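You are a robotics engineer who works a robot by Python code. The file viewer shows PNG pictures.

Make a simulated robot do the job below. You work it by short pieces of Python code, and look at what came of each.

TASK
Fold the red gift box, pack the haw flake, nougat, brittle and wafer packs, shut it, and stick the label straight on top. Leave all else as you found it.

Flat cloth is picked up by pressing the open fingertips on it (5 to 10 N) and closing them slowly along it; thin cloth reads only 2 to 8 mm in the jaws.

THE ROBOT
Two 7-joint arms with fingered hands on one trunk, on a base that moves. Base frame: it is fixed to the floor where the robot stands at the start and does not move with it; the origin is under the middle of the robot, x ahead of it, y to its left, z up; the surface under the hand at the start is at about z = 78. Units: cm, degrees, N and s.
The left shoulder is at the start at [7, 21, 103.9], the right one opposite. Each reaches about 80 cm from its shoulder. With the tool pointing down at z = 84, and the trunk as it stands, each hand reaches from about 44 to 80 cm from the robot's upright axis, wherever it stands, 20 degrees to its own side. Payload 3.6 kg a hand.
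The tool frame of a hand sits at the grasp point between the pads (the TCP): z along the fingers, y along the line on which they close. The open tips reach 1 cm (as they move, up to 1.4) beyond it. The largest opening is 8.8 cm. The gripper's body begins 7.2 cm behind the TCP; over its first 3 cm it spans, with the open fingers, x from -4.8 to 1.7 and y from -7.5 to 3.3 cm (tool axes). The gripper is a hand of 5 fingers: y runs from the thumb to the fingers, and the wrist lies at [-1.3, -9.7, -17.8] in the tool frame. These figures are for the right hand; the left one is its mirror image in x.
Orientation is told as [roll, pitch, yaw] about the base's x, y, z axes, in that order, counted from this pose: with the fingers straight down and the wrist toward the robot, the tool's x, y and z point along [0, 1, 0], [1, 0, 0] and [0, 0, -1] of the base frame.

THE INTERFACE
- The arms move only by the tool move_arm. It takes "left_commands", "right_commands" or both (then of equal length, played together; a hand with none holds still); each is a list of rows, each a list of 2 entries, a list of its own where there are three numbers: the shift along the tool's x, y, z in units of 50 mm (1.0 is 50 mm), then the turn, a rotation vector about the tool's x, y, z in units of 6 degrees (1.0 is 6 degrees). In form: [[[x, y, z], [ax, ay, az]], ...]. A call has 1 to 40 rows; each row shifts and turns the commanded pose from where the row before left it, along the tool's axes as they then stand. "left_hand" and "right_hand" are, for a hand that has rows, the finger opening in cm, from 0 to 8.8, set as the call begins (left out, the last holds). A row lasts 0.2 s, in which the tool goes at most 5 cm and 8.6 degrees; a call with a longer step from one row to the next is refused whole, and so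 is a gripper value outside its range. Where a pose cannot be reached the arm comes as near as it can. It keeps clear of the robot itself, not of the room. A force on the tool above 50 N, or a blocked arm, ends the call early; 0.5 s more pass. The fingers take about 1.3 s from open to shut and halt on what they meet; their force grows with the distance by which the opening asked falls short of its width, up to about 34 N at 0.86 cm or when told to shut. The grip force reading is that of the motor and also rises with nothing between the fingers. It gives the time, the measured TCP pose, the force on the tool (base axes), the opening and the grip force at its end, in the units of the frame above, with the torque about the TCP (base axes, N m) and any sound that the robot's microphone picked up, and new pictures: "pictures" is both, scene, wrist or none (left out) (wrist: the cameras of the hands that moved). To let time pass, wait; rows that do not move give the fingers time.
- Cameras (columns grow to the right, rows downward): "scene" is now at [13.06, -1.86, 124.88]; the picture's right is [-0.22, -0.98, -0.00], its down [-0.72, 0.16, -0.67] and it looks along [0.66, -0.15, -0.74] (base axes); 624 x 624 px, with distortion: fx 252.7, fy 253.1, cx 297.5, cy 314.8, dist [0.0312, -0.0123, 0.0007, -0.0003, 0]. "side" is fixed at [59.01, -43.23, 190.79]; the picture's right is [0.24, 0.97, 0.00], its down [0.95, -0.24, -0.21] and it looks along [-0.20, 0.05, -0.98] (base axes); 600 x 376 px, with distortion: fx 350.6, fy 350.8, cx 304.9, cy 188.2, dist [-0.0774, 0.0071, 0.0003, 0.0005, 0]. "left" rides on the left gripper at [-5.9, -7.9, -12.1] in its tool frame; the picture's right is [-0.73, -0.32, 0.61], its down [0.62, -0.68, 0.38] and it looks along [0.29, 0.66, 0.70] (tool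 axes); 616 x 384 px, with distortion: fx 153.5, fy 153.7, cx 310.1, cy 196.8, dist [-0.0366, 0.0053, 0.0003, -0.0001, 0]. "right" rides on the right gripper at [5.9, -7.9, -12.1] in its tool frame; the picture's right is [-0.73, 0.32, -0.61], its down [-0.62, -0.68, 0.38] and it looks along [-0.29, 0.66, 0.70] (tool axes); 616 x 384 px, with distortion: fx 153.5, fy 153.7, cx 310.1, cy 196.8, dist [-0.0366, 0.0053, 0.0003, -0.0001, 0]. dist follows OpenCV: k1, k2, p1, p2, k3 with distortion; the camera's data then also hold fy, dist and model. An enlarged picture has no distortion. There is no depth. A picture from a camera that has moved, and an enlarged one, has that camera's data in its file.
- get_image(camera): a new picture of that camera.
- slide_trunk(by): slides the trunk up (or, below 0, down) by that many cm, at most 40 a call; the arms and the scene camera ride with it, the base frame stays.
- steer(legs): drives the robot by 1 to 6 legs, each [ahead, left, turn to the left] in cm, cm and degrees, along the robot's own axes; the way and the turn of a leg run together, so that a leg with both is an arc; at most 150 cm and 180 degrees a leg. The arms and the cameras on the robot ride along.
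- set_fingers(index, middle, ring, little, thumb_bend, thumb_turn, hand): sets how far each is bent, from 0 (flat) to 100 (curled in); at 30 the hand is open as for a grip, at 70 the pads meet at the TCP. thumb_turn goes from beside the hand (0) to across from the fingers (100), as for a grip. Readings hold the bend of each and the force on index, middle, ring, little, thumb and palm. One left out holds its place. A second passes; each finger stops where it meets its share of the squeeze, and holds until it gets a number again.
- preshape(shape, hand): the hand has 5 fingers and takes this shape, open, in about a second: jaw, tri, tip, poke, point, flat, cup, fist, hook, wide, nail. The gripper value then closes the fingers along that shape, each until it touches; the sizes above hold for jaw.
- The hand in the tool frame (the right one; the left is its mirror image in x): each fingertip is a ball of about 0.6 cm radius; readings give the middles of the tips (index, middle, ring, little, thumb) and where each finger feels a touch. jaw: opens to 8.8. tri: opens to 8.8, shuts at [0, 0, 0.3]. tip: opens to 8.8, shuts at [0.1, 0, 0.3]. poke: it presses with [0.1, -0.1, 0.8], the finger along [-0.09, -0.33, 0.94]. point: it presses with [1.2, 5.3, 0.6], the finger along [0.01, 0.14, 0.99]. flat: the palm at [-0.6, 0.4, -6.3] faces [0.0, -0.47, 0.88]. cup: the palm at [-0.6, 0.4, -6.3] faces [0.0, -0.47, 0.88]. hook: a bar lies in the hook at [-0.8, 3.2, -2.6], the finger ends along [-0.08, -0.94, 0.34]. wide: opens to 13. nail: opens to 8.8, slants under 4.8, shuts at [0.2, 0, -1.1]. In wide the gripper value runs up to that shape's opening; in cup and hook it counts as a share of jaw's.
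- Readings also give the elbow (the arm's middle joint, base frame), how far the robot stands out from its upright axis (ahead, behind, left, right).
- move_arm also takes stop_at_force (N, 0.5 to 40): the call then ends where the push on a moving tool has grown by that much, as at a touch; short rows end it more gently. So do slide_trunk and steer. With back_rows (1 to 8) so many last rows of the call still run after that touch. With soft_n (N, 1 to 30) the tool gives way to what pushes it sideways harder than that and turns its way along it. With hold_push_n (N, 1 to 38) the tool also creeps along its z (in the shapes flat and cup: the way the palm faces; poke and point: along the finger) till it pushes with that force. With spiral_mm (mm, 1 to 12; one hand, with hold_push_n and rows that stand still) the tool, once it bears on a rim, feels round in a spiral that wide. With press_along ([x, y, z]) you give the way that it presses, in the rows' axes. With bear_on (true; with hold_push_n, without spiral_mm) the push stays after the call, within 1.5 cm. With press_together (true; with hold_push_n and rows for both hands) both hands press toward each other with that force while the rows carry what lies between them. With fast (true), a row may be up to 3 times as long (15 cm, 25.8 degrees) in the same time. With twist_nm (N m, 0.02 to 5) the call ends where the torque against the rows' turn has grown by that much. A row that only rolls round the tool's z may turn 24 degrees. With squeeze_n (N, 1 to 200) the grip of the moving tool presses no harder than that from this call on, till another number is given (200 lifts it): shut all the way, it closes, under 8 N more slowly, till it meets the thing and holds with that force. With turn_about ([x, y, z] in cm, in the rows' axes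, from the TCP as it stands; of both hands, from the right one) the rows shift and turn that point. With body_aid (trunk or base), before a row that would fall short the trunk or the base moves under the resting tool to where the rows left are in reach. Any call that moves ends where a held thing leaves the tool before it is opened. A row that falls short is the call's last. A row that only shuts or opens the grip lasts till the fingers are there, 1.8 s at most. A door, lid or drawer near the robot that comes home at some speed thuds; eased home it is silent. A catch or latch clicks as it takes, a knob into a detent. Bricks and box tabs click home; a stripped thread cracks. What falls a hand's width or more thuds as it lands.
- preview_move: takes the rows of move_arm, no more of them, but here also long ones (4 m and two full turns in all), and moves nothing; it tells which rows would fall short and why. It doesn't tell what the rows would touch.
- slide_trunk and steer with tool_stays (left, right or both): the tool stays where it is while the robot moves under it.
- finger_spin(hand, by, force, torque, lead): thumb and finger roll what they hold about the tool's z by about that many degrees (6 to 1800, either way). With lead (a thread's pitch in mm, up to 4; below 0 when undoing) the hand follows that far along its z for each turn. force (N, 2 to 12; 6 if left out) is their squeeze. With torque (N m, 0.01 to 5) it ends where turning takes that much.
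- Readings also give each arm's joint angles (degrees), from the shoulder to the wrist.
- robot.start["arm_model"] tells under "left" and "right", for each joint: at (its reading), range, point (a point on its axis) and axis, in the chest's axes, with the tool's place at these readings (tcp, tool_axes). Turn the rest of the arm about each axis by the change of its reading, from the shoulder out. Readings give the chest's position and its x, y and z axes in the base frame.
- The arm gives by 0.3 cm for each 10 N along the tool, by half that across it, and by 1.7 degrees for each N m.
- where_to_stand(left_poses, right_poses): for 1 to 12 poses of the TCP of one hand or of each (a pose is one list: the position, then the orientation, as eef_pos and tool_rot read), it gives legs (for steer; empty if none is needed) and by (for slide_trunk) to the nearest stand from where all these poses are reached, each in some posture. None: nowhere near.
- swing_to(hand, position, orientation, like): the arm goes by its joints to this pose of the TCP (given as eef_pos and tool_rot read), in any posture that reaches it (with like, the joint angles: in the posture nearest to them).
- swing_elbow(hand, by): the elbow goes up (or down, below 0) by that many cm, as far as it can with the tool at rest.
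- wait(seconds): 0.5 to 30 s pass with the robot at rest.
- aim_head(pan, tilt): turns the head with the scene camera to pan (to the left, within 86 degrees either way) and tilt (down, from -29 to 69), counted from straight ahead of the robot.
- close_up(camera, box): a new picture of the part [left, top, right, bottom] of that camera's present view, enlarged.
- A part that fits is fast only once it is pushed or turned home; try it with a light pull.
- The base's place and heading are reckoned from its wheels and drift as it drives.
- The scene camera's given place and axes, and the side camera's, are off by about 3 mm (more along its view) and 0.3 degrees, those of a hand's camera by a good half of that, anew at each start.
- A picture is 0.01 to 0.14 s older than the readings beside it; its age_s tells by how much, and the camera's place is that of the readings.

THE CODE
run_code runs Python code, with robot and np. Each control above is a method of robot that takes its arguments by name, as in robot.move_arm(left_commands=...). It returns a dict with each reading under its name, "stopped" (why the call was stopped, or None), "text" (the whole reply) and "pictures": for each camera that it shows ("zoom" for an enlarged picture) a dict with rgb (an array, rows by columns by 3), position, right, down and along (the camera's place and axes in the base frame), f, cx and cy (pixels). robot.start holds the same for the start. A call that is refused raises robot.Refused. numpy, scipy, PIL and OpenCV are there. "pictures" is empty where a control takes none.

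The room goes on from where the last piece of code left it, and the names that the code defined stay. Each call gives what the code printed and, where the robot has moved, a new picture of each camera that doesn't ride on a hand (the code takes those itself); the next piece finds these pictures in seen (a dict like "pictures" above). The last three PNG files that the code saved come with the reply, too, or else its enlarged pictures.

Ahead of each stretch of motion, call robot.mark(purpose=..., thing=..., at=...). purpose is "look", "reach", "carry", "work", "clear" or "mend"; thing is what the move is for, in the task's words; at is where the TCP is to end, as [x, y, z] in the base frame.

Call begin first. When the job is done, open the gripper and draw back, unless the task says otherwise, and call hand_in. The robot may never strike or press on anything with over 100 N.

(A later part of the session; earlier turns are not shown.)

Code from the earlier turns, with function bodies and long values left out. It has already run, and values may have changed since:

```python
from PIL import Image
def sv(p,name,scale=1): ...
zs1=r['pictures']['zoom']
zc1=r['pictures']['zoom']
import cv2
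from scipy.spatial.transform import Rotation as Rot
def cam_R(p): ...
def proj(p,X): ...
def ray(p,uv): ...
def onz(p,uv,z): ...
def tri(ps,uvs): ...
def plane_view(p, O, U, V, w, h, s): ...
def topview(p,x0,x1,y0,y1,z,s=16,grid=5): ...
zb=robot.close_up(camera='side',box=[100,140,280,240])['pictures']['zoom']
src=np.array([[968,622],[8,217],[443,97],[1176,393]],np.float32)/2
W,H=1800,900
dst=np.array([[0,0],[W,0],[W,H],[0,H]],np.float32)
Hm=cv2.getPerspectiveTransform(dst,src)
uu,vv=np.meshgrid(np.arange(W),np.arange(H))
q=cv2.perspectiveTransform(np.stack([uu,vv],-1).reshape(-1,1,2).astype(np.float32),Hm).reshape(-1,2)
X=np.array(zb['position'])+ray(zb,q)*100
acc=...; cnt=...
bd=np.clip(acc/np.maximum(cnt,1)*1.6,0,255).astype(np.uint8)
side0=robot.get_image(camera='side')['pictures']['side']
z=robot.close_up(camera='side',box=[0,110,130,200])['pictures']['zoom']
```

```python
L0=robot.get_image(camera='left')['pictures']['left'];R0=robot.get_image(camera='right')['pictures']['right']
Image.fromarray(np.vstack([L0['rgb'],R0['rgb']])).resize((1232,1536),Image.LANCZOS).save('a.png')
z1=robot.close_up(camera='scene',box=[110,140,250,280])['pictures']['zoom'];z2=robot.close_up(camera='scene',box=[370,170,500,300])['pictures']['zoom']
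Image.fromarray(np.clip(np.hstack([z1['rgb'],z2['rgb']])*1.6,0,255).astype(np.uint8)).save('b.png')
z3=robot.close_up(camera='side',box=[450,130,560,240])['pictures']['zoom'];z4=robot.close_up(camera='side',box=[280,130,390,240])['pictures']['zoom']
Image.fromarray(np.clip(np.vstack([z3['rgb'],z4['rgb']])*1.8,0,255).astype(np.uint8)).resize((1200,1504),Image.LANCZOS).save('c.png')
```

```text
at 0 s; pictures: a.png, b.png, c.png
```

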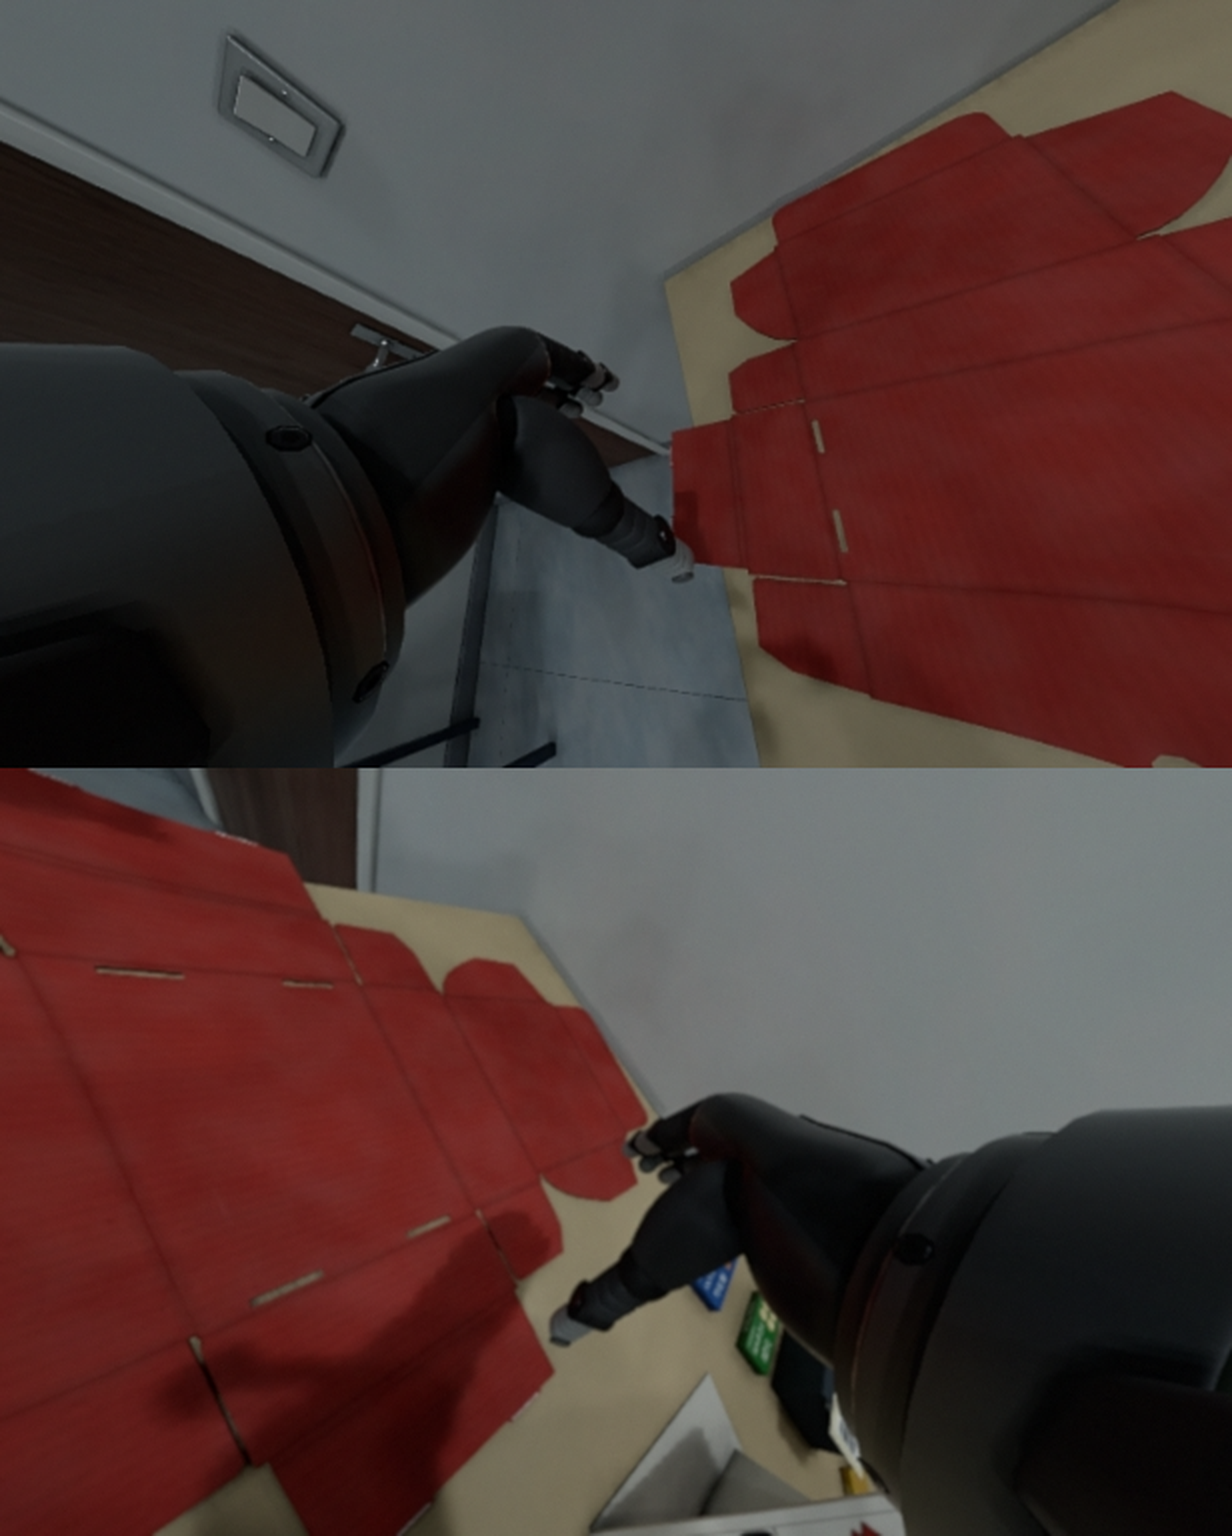

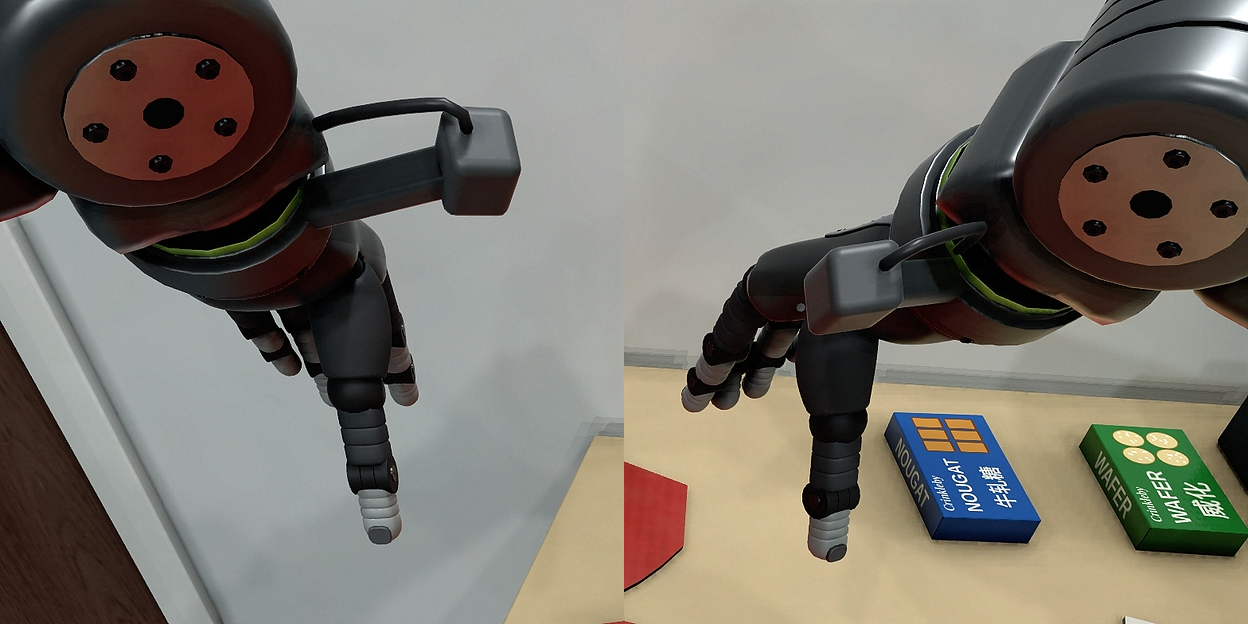

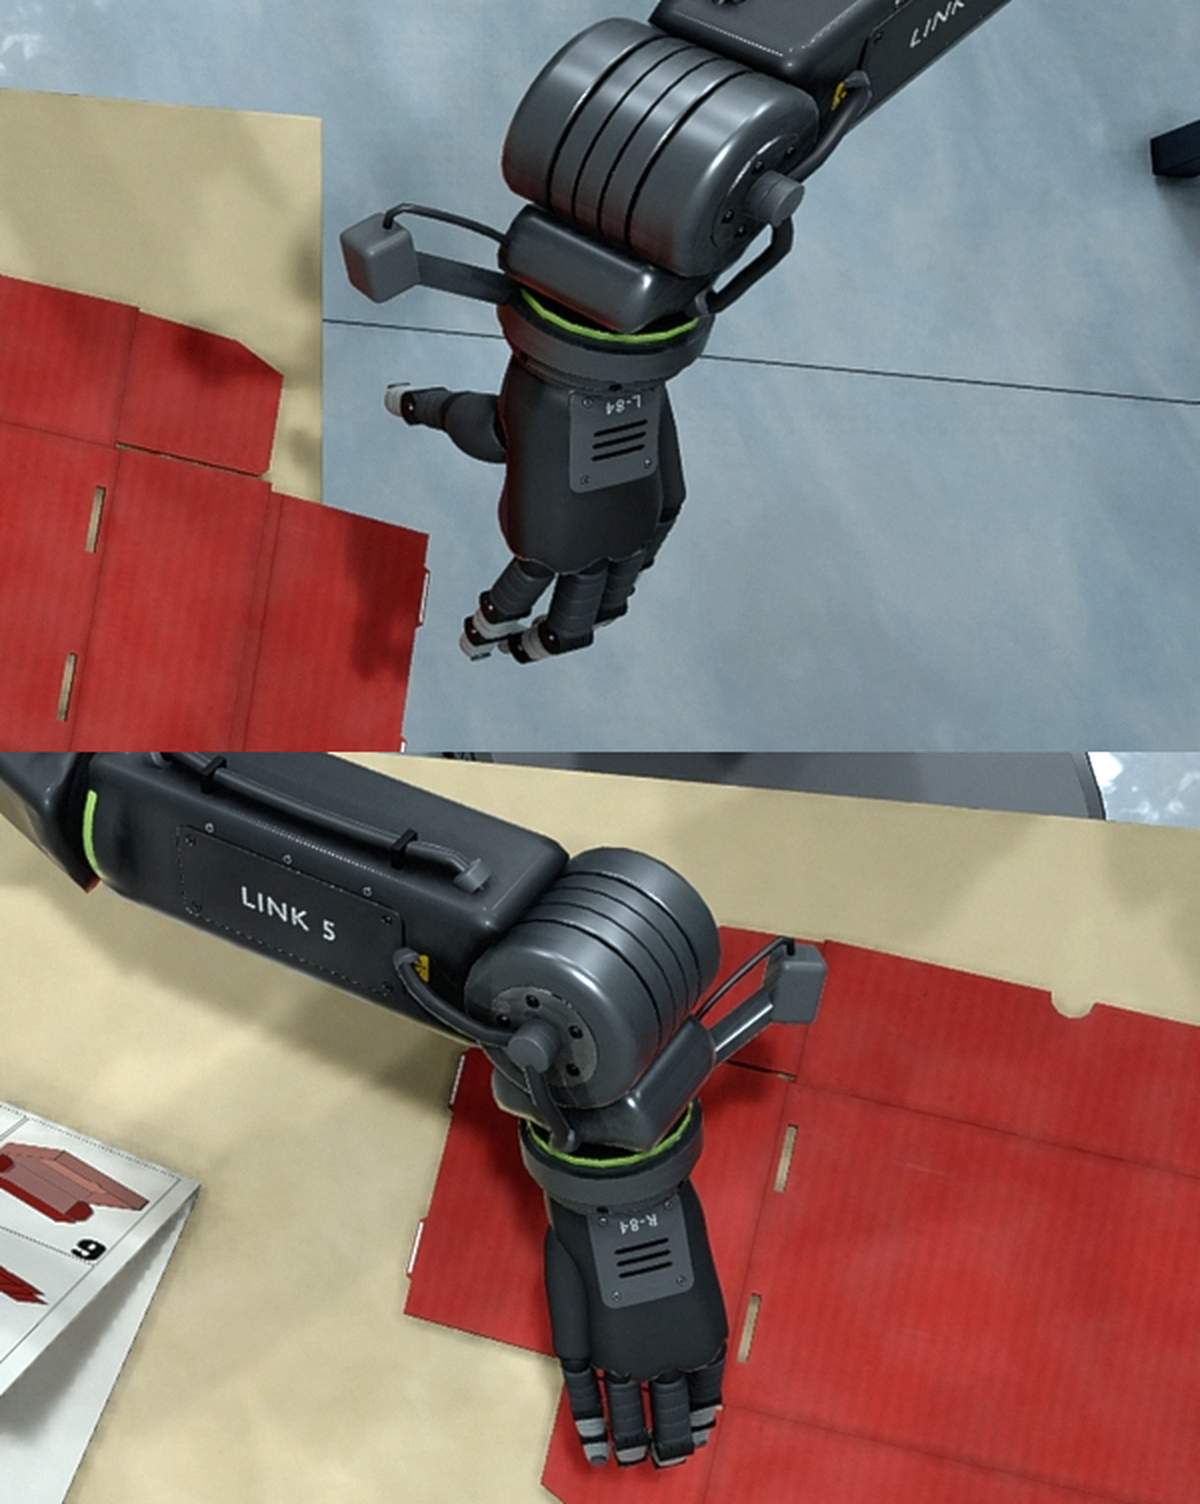

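```python
def zoom(cam,box): return robot.close_up(camera=cam,box=[int(round(b)) for b in box])['pictures']['zoom']
def full(cam): return robot.get_image(camera=cam)['pictures'][cam]
def zoom_at(cam,X,half,p=None):
    p=p or full(cam); c=proj(p,X)[0]; h,w=p['rgb'].shape[:2]
    hx=half; hy=half*h/w
    c=[min(max(c[0],hx),w-hx),min(max(c[1],hy),h-hy)]
    return zoom(cam,[c[0]-hx,c[1]-hy,c[0]+hx,c[1]+hy])
def mosaic(cam,X,half,step):
    # sharp picture of the points X (h,w,3) from enlarged tiles
    p=full(cam); Xf=X.reshape(-1,3); m=proj(p,Xf); h,w=p['rgb'].shape[:2]
    hy=half*h/w; sy=step*h/w
    front=((Xf-p['position'])@p['along'])>0
    ok=front&(m[:,0]>0)&(m[:,0]<w)&(m[:,1]>0)&(m[:,1]<h)
    ti=np.floor(m/[step,sy]).astype(int); out=np.zeros((len(Xf),3),np.uint8)
    for t in {tuple(a) for a in np.unique(ti[ok],axis=0)}:
        sel=ok&(ti[:,0]==t[0])&(ti[:,1]==t[1])
        c=[min(max((t[0]+.5)*step,half),w-half),min(max((t[1]+.5)*sy,hy),h-hy)]
        z=zoom(cam,[c[0]-half,c[1]-hy,c[0]+half,c[1]+hy])
        mm=proj(z,Xf).astype(np.float32).reshape(X.shape[:2]+(2,))
        im=cv2.remap(z['rgb'],mm[...,0],mm[...,1],cv2.INTER_LINEAR).reshape(-1,3)
        out[sel]=im[sel]
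    return out.reshape(X.shape)
# box frame: u to the lid, v to the left
class BF:
    def __init__(s,x,y,a,z=78.0): s.set(x,y,a,z)
    def set(s,x,y,a,z=None):
        s.x,s.y,s.a=x,y,a
        if z is not None: s.z=z
        s.R=Rot.from_euler('z',a,degrees=True).as_matrix(); s.o=np.array([x,y,s.z])
    def w(s,p): return np.asarray(p,float)@s.R.T+s.o
    def b(s,P): return (np.asarray(P,float)-s.o)@s.R
B=BF(49.1,-10.45,-27.6)
def boxview(cam,u0,u1,v0,v1,h,s=20,half=70,step=110,grid=5,gain=1.6,Bx=None):
    Bx=Bx or B
    vv,uu=np.meshgrid(v1-np.arange(int((v1-v0)*s))/s,u1-np.arange(int((u1-u0)*s))/s)
    X=Bx.w(np.stack([uu,vv,np.full_like(uu,h)],-1))
    im=np.clip(mosaic(cam,X,half,step)*gain,0,255).astype(np.uint8)
    if grid:
        for x in np.arange(np.ceil(u0/grid)*grid,u1,grid):
            r=int(round((u1-x)*s)); cv2.putText(im,'%d'%x,(2,r-2),0,0.45,(255,255,0),1)
            for y in np.arange(np.ceil(v0/grid)*grid,v1,grid):
                cv2.drawMarker(im,(int(round((v1-y)*s)),r),(0,255,255),cv2.MARKER_CROSS,6,1)
        for y in np.arange(np.ceil(v0/grid)*grid,v1,grid):
            cv2.putText(im,'%d'%y,(int(round((v1-y)*s))+2,12),0,0.45,(255,255,0),1)
    return im
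Image.fromarray(boxview('scene',-20,42,-31,31,0.0)).save('a.png')
Image.fromarray(boxview('right',-20,42,-31,31,0.0,half=110,step=150)).save('b.png')
Image.fromarray(boxview('left',-20,42,-31,31,0.0,half=110,step=150)).save('c.png')
```

```text
code7:15: RuntimeWarning: invalid value encountered in cast
  ti=np.floor(m/[step,sy]).astype(int); out=np.zeros((len(Xf),3),np.uint8)
at 0 s; pictures: a.png, b.png, c.png
```

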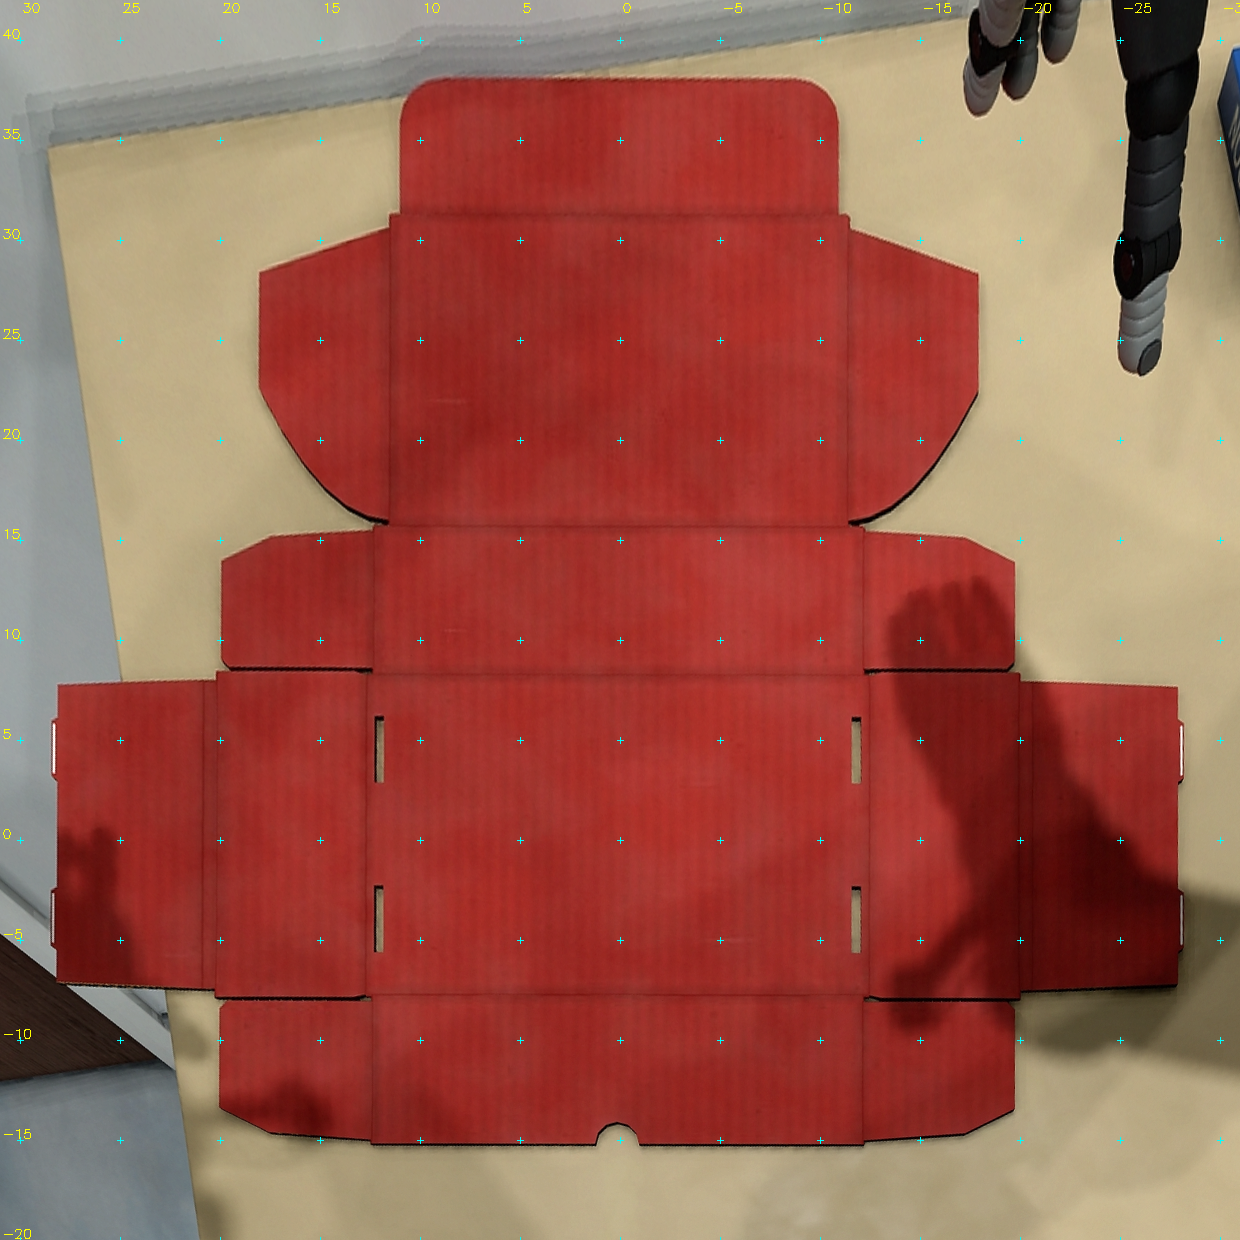

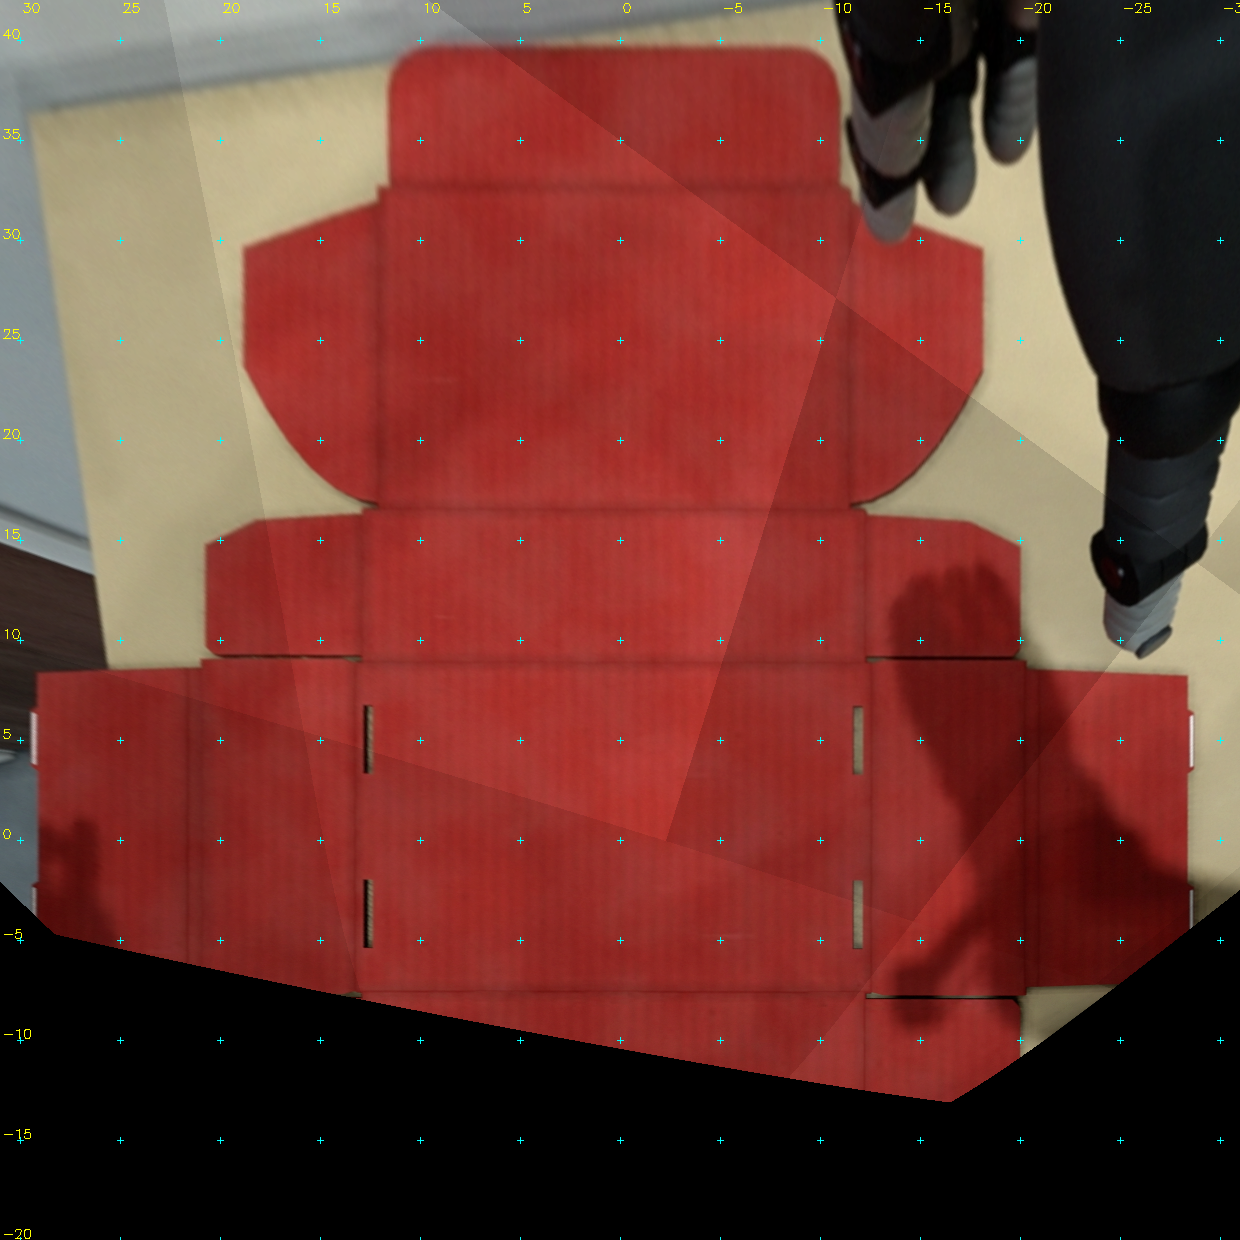

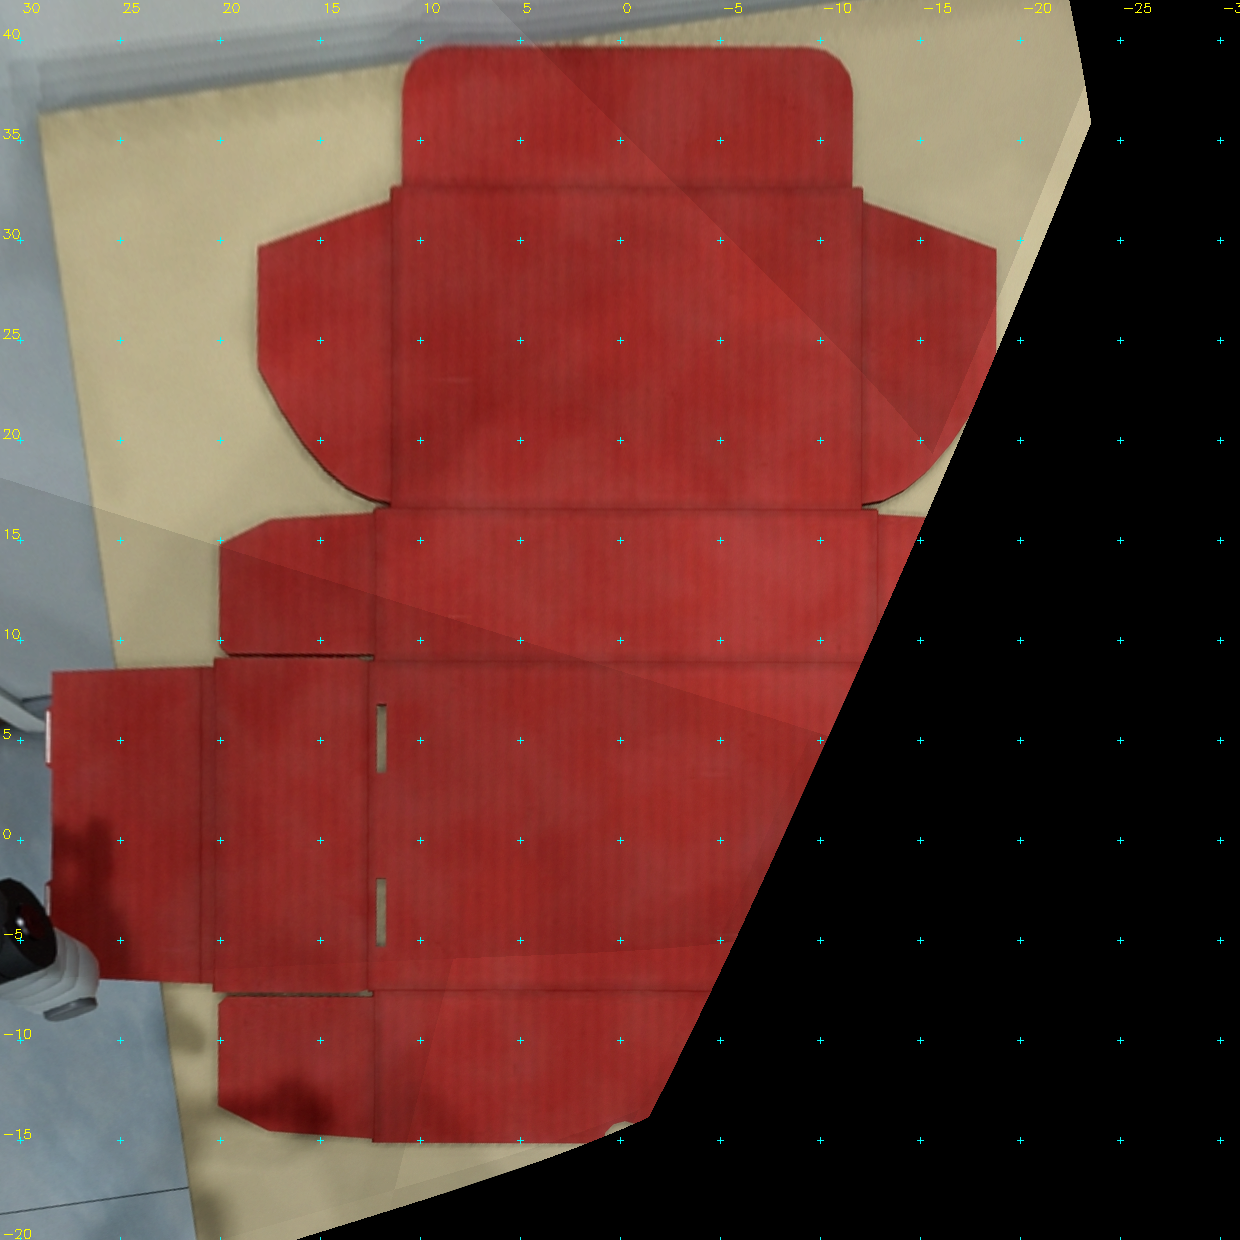

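```python
Image.fromarray(boxview('side',-20,42,-31,31,0.0,half=50,step=80)).save('a.png')
import time
z=zoom('scene',[375,360,435,420]); z2=zoom('scene',[250,365,310,425])
Image.fromarray(np.clip(np.hstack([z['rgb'],z2['rgb']])*1.6,0,255).astype(np.uint8)).save('b.png')
```

```text
at 0 s; pictures: a.png, b.png
```

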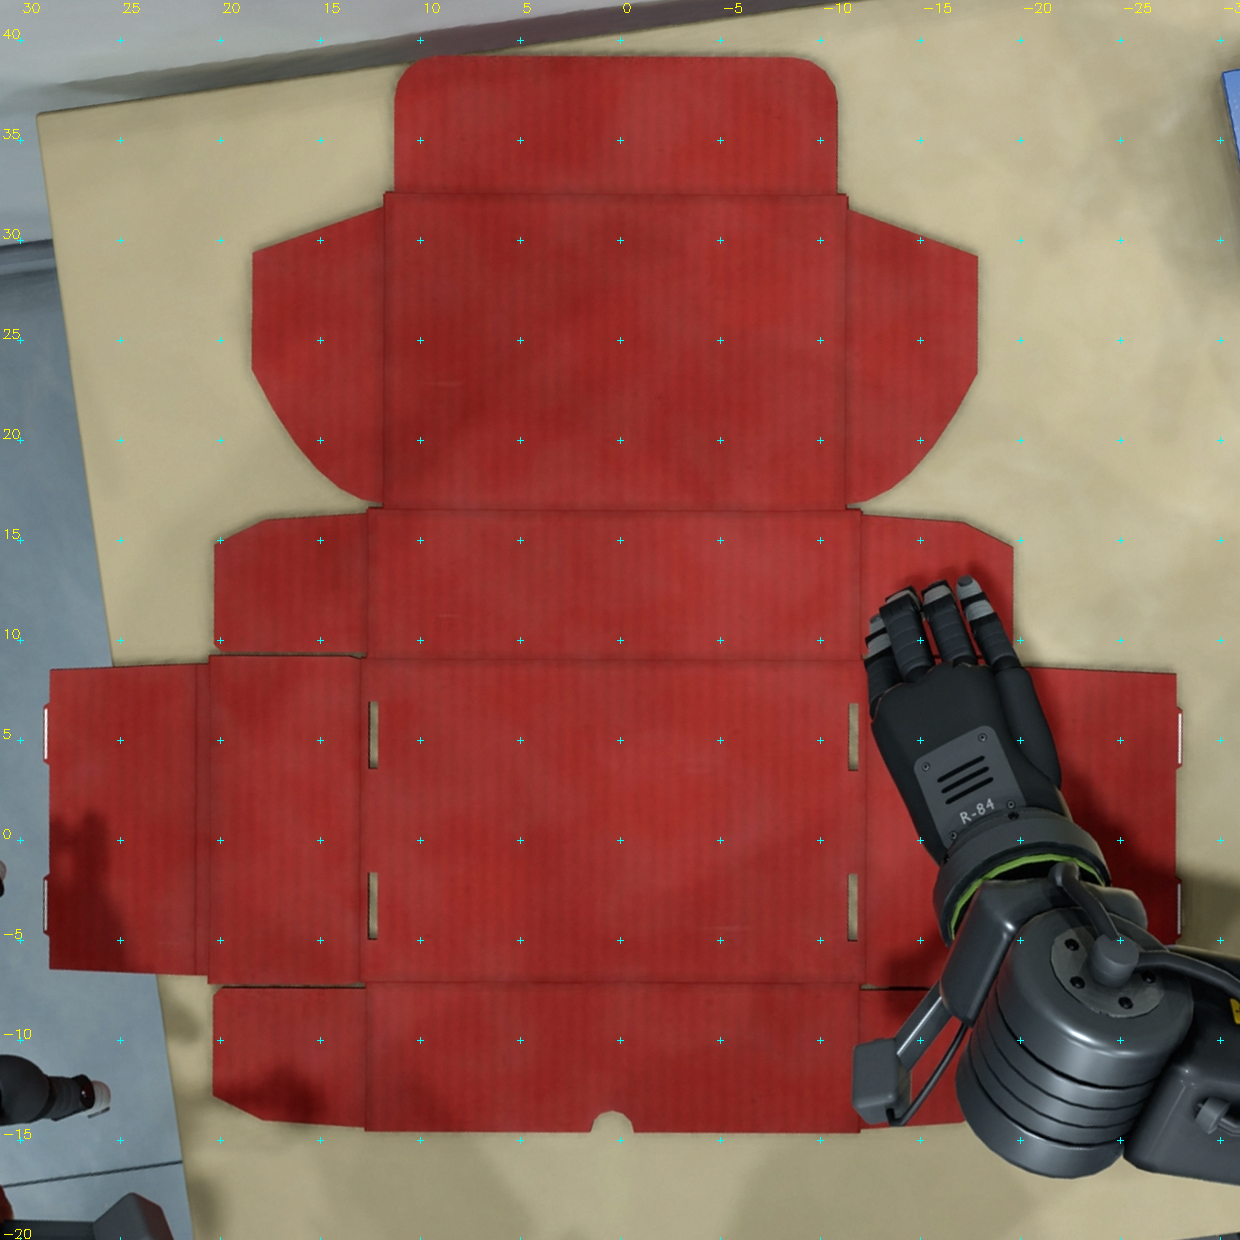

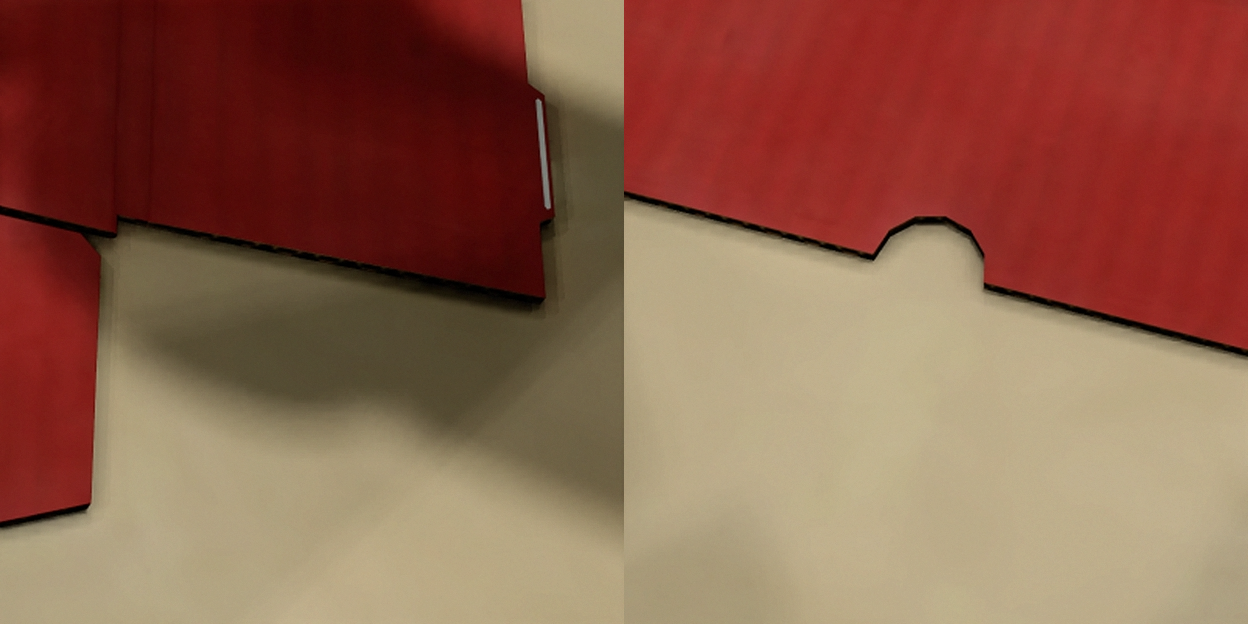

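```python
from scipy.optimize import least_squares
obs={'scene':{1:(259.5,272.5),2:(978.5,274),3:(58,685),4:(1178,687.5),5:(219.5,1107),6:(378.5,952),7:(856,953),8:(379.5,782),9:(856.5,783.5),10:(221.5,561.5),11:(1014.5,562.5),12:(863,1143.5),13:(371.5,1142.5)},
'right':{1:(243.5,247),2:(983,249),3:(37,672),4:(1188,676),6:(368.5,947),7:(858,948),8:(368.5,773),9:(858,775),10:(205.5,544.5),11:(1020.5,546.5)},
'left':{1:(258,247),2:(996.5,249),3:(52,672),5:(218,1105),6:(381,946),8:(381.5,772.5),10:(219.5,545),13:(372.5,1142)},
'side':{1:(252.5,252.5),2:(978,256.5),3:(50,669.5),4:(1176.5,674),5:(213,1095),6:(372.5,939),7:(853,941),8:(373.5,768.5),9:(853.5,770.5),10:(214.5,544.5),11:(1013.5,547),12:(859.5,1133),13:(365,1131)}}
cams={c:full(c) for c in obs}
def px2w(q): return B.w([42-q[1]/20,31-q[0]/20,0])
names=list(obs); ids=sorted({k for c in obs for k in obs[c]})
dirs={c:{k:(lambda d:d/np.linalg.norm(d))(cam_R(cams[c])@(px2w(q)-cams[c]['position'])) for k,q in obs[c].items()} for c in obs}
def res(x):
    z=x[0];P={k:np.r_[x[25+2*i:27+2*i],z] for i,k in enumerate(ids)};r=[]
    for j,c in enumerate(names):
        dp=x[1+6*j:4+6*j];dr=x[4+6*j:7+6*j]; s=1 if c in('scene','side') else 0.55
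        R=cam_R(cams[c]); r+=list(dp/(s*np.array([.3,.3,.5])))+list(dr/(0.3*s))
        R2=Rot.from_rotvec(dr,degrees=True).as_matrix()@R; o=cams[c]['position']+dp@R
        for k,d in dirs[c].items():
            v=R2@(P[k]-o); n=np.linalg.norm(v); r+=list((v/n-d)*n/0.04)
    return np.array(r)
x0=np.r_[78.3,np.zeros(24),np.concatenate([px2w(obs['scene'][k])[:2] for k in ids])]
sol=least_squares(res,x0); x=sol.x
cov=np.linalg.inv(sol.jac.T@sol.jac)
print('z',x[0],np.sqrt(cov[0,0]),'cost',sol.cost, np.sqrt(np.diag(cov))[25:29])
CORR={}
for j,c in enumerate(names): CORR[c]=(x[1+6*j:4+6*j],x[4+6*j:7+6*j]); print(c,x[1+6*j:7+6*j].round(2))
P={k:np.r_[x[25+2*i:27+2*i],x[0]] for i,k in enumerate(ids)}
for k in ids: print(k,P[k].round(2),B.b(P[k]).round(2))
```

```text
z 78.57189081147328 0.24183329921140223 cost 5.491535487345451 [0.27029042 0.13939974 0.20857542 0.17832493]
scene [ 0.13 -0.38 -0.39 -0.2  -0.06 -0.  ]
right [-0.07 -0.02  0.05  0.08  0.03  0.01]
left [ 0.07  0.02  0.15  0.05  0.04 -0.03]
side [ 0.01 -0.17 -0.18 -0.15  0.09  0.07]
1 [83.04 -7.9  78.57] [28.9  17.99  0.57]
2 [ 66.21 -39.84  78.57] [ 28.78 -18.12   0.57]
3 [69.3  10.66 78.57] [ 8.13 28.07  0.57]
4 [ 43.13 -39.03  78.57] [  7.95 -28.09   0.57]
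5 [46.74 13.27 78.57] [-13.08  19.93   0.57]
6 [49.95  2.61 78.57] [-5.29 11.97  0.57]
7 [ 38.81 -18.56  78.57] [ -5.37 -11.95   0.57]
8 [57.48 -1.36 78.57] [ 3.21 11.94  0.57]
9 [ 46.32 -22.51  78.57] [  3.12 -11.97   0.57]
10 [71.02  0.51 78.57] [14.35 19.87  0.57]
11 [ 52.52 -34.72  78.57] [ 14.27 -19.92   0.57]
12 [ 30.16 -14.41  78.57] [-14.94 -12.29   0.57]
13 [41.64  7.38 78.57] [-14.87  12.35   0.57]
at 0 s; pictures: none, as the robot has not moved
```

```python
c0=B.w([0.6,0,0]); B=BF(c0[0],c0[1],-27.76,78.55); print(B.o)
_get=robot.get_image; _cu=robot.close_up
def fix(p,cam):
    p=dict(p); dp,dr=CORR[cam]; R=cam_R(p)
    p['position']=np.array(p['position'])+dp@R
    R2=Rot.from_rotvec(dr,degrees=True).as_matrix()@R
    p['right'],p['down'],p['along']=R2; return p
def zoom(cam,box): return fix(robot.close_up(camera=cam,box=[int(round(b)) for b in box])['pictures']['zoom'],cam)
def full(cam): return fix(robot.get_image(camera=cam)['pictures'][cam],cam)
R_DOWN=np.array([[0,1,0],[1,0,0],[0,0,-1]],float).T
def rpy2R(r): return Rot.from_euler('xyz',r,degrees=True).as_matrix()@R_DOWN
def R2rpy(R): return Rot.from_matrix(R@R_DOWN.T).as_euler('xyz',degrees=True)
ST=dict(robot.start)
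def pose(h,st=None):
    st=st or ST; return np.array(st[h+'_eef_pos'],float),rpy2R(st[h+'_tool_rot'])
AM=robot.start['arm_model']
def fk(h,q,pts=False):
    m=AM[h];R=np.eye(3);t=np.zeros(3);Ps=[];As=[]
    for i in range(7):
        a=np.array(m['axis'][i]);a=a/np.linalg.norm(a);p=np.array(m['point'][i])
        Ps.append(R@p+t);As.append(R@a)
        th=np.radians(q[i]-m['at'][i]);K=np.array([[0,-a[2],a[1]],[a[2],0,-a[0]],[-a[1],a[0],0]])
        Ri=np.eye(3)+np.sin(th)*K+(1-np.cos(th))*K@K
        t=R@(p-Ri@p)+t;R=R@Ri
    out=(R@np.array(m['tcp'])+t,R@np.array(m['tool_axes']).T)
    return out+(np.array(Ps),np.array(As)) if pts else out
for h in('left','right'):
    p,R=fk(h,ST[h+'_joint angles']); C=np.array(ST['chest axes']).T
    print(C@p+ST['chest position'],ST[h+'_eef_pos'],R2rpy(C@R))
# side view of the right hand: plane x_tool=0.5 (index), from the scene camera; top view from side camera
def toolview(cam,h,O,U,V,w,hh,s=30,half=45,step=70,gain=2.2,lab=(1,2)):
    p,R=pose(h); uu,vv=np.meshgrid(np.arange(int(w*s))/s,np.arange(int(hh*s))/s)
    O=np.array(O,float);U=np.array(U,float);V=np.array(V,float)
    T=O+uu[...,None]*U+vv[...,None]*V
    im=np.clip(mosaic(cam,T@R.T+p,half,step)*gain,0,255).astype(np.uint8)
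    for a in np.arange(0,w,2):
        cv2.putText(im,'%g'%((O+a*U)[lab[0]]),(int(a*s)+2,12),0,0.45,(255,255,0),1)
        for b in np.arange(0,hh,2):
            cv2.drawMarker(im,(int(a*s),int(b*s)),(0,255,255),cv2.MARKER_CROSS,6,1)
            if a==0: cv2.putText(im,'%g'%((O+b*V)[lab[1]]),(2,int(b*s)-2),0,0.45,(255,255,0),1)
    return im
Image.fromarray(toolview('scene','right',[0.5,10,-24],[0,-1,0],[0,0,1],28,28)).save('a.png')
Image.fromarray(toolview('side','left',[0,-18,-24],[0,1,0],[0,0,1],28,28)).save('b.png')
```

```text
[ 49.63172215 -10.72797762  78.55      ]
[ 56.09848777   6.59309366 100.62931598] [56.53, 6.59, 100.52] [ 0.0312484  -0.16758356 -0.10129012]
[ 47.9185075  -29.9163251   95.22508241] [48.22, -30.11, 94.9] [-0.03190934 -0.22639661  0.07048794]
at 0 s; pictures: a.png, b.png
```

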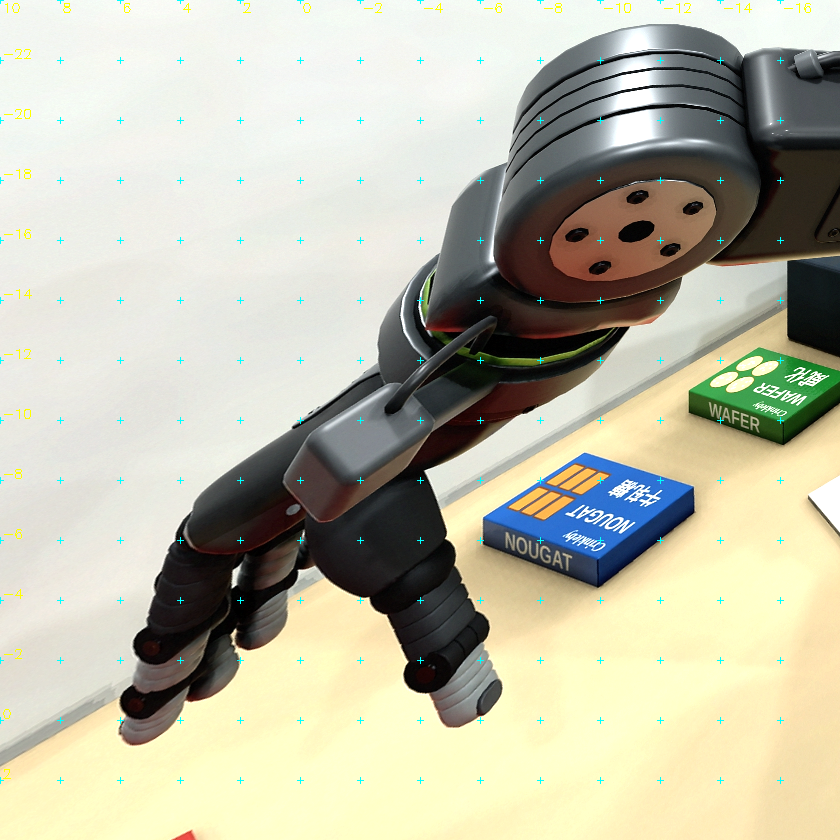

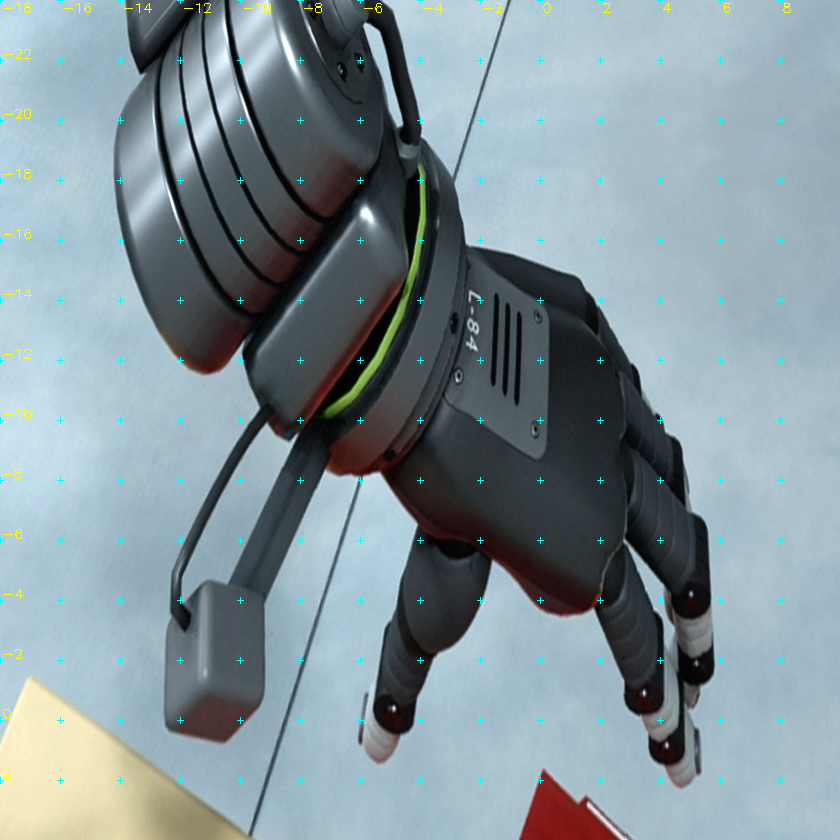

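```python
def upd(r,show=True):
    global ST
    ST={**ST,**{k:v for k,v in r.items() if k not in('pictures',)}}
    if show: rep(r)
    return r
def rep(r=None,hands=('left','right')):
    s=ST
    if s.get('stopped'): print('STOPPED:',s['stopped'])
    for k in s:
        if 'sound' in k or 'heard' in k:
            if r is not None and k in r: print(k,r[k])
    for h in hands:
        p,R=pose(h); print('t',s['time'],h,'box',B.b(p).round(2),'ang',angs(R).round(1),'F',(np.array(s[h+'_contact_force'])@B.R).round(1),'w',s[h+'_grip_width'],'ff',s[h+'_finger forces'],'q6',s[h+'_joint angles'][5])
def ori(psi,phi,rho=0,Bx=None):
    Bx=Bx or B
    return Bx.R@Rot.from_euler('ZYX',[psi,-phi,rho],degrees=True).as_matrix()@R_DOWN
def angs(R):
    a=Rot.from_matrix(B.R.T@R@R_DOWN.T).as_euler('ZYX',degrees=True); return a*[1,-1,1]
robot.mark(purpose='reach',thing='red gift box lid edge',at=[68,-35,79.5])
r=upd(robot.preshape(shape='nail',hand='right')); print(r['text'])
Image.fromarray(toolview('scene','right',[0.3,8,-12],[0,-1,0],[0,0,1],16,16,s=50)).save('a.png')
```

```text
t 0.9 left box [-1.95 18.58 22.01] ang [27.9 -0.2  0.2] F [-0.8 -0.3 -0.7] w 8.79 ff [0.0, 0.0, 0.0, 0.0, 0.0, 0.1] q6 -81.0
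t 0.9 right box [  7.79 -17.76  16.36] ang [27.8 -0.1  0.1] F [0.  0.1 0. ] w 8.79 ff [0.0, 0.0, 0.1, 0.0, 0.0, 0.0] q6 -80.9
time: 0.9
left_eef_pos: [56.56, 6.62, 100.56]
left_tool_rot: [0.2, 0.2, 0.1]
left_contact_force: [-0.8, 0.1, -0.7]
left_torque: [-0.05, 0.01, -0.01]
left_grip_width: 8.79
left_gripper_force: 0.1
left_shape: jaw
left_bend: [30.0, 30.0, 30.0, 30.0, 30.0, 97.0]
left_finger forces: [0.0, 0.0, 0.0, 0.0, 0.0, 0.1]
left_fingertips: [[-0.5, 4.96, 0.25], [0.87, 4.95, 0.31], [2.41, 5.08, -0.06], [3.61, 4.8, -1.59], [-0.03, -5.03, 0.05]]
left_joint angles: [113.2, 29.3, -93.9, 96.6, 76.6, -81.0, 68.8]
left_elbow: [32.77, 33.51, 114.84]
right_eef_pos: [48.25, -30.07, 94.91]
right_tool_rot: [0.1, 0.1, 0.0]
right_contact_force: [0.1, 0.1, 0.0]
right_torque: [0.0, 0.01, -0.01]
right_grip_width: 8.79
right_gripper_force: 0.1
right_shape: nail
right_bend: [31.0, 90.0, 92.0, 92.0, 33.0, 97.0]
right_finger forces: [0.0, 0.0, 0.1, 0.0, 0.0, 0.0]
right_fingertips: [[0.14, 4.9, 0.15], [-0.68, -0.28, -3.5], [-2.07, -0.61, -4.25], [-3.11, -0.83, -4.67], [-0.05, -5.05, 0.11]]
right_joint angles: [85.4, 75.0, -66.6, 121.9, 72.3, -80.9, 46.1]
right_elbow: [17.69, -50.25, 103.9]
trunk travel left (down, up): [-57.5, 36.5]
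robot x, y, heading: [-0.06, -0.14, -0.2]
stands out: [62.9, 26.7, 39.8, 57.1]
chest position: [0.2, -0.01, 103.85]
chest axes: [[1.0, 0.0, -0.0027], [0.0, 1.0, 0.0009], [0.0027, -0.0009, 1.0]]
head pan, tilt: [-12.7, 47.6]
at 1 s; pictures: scene, side, a.png
```

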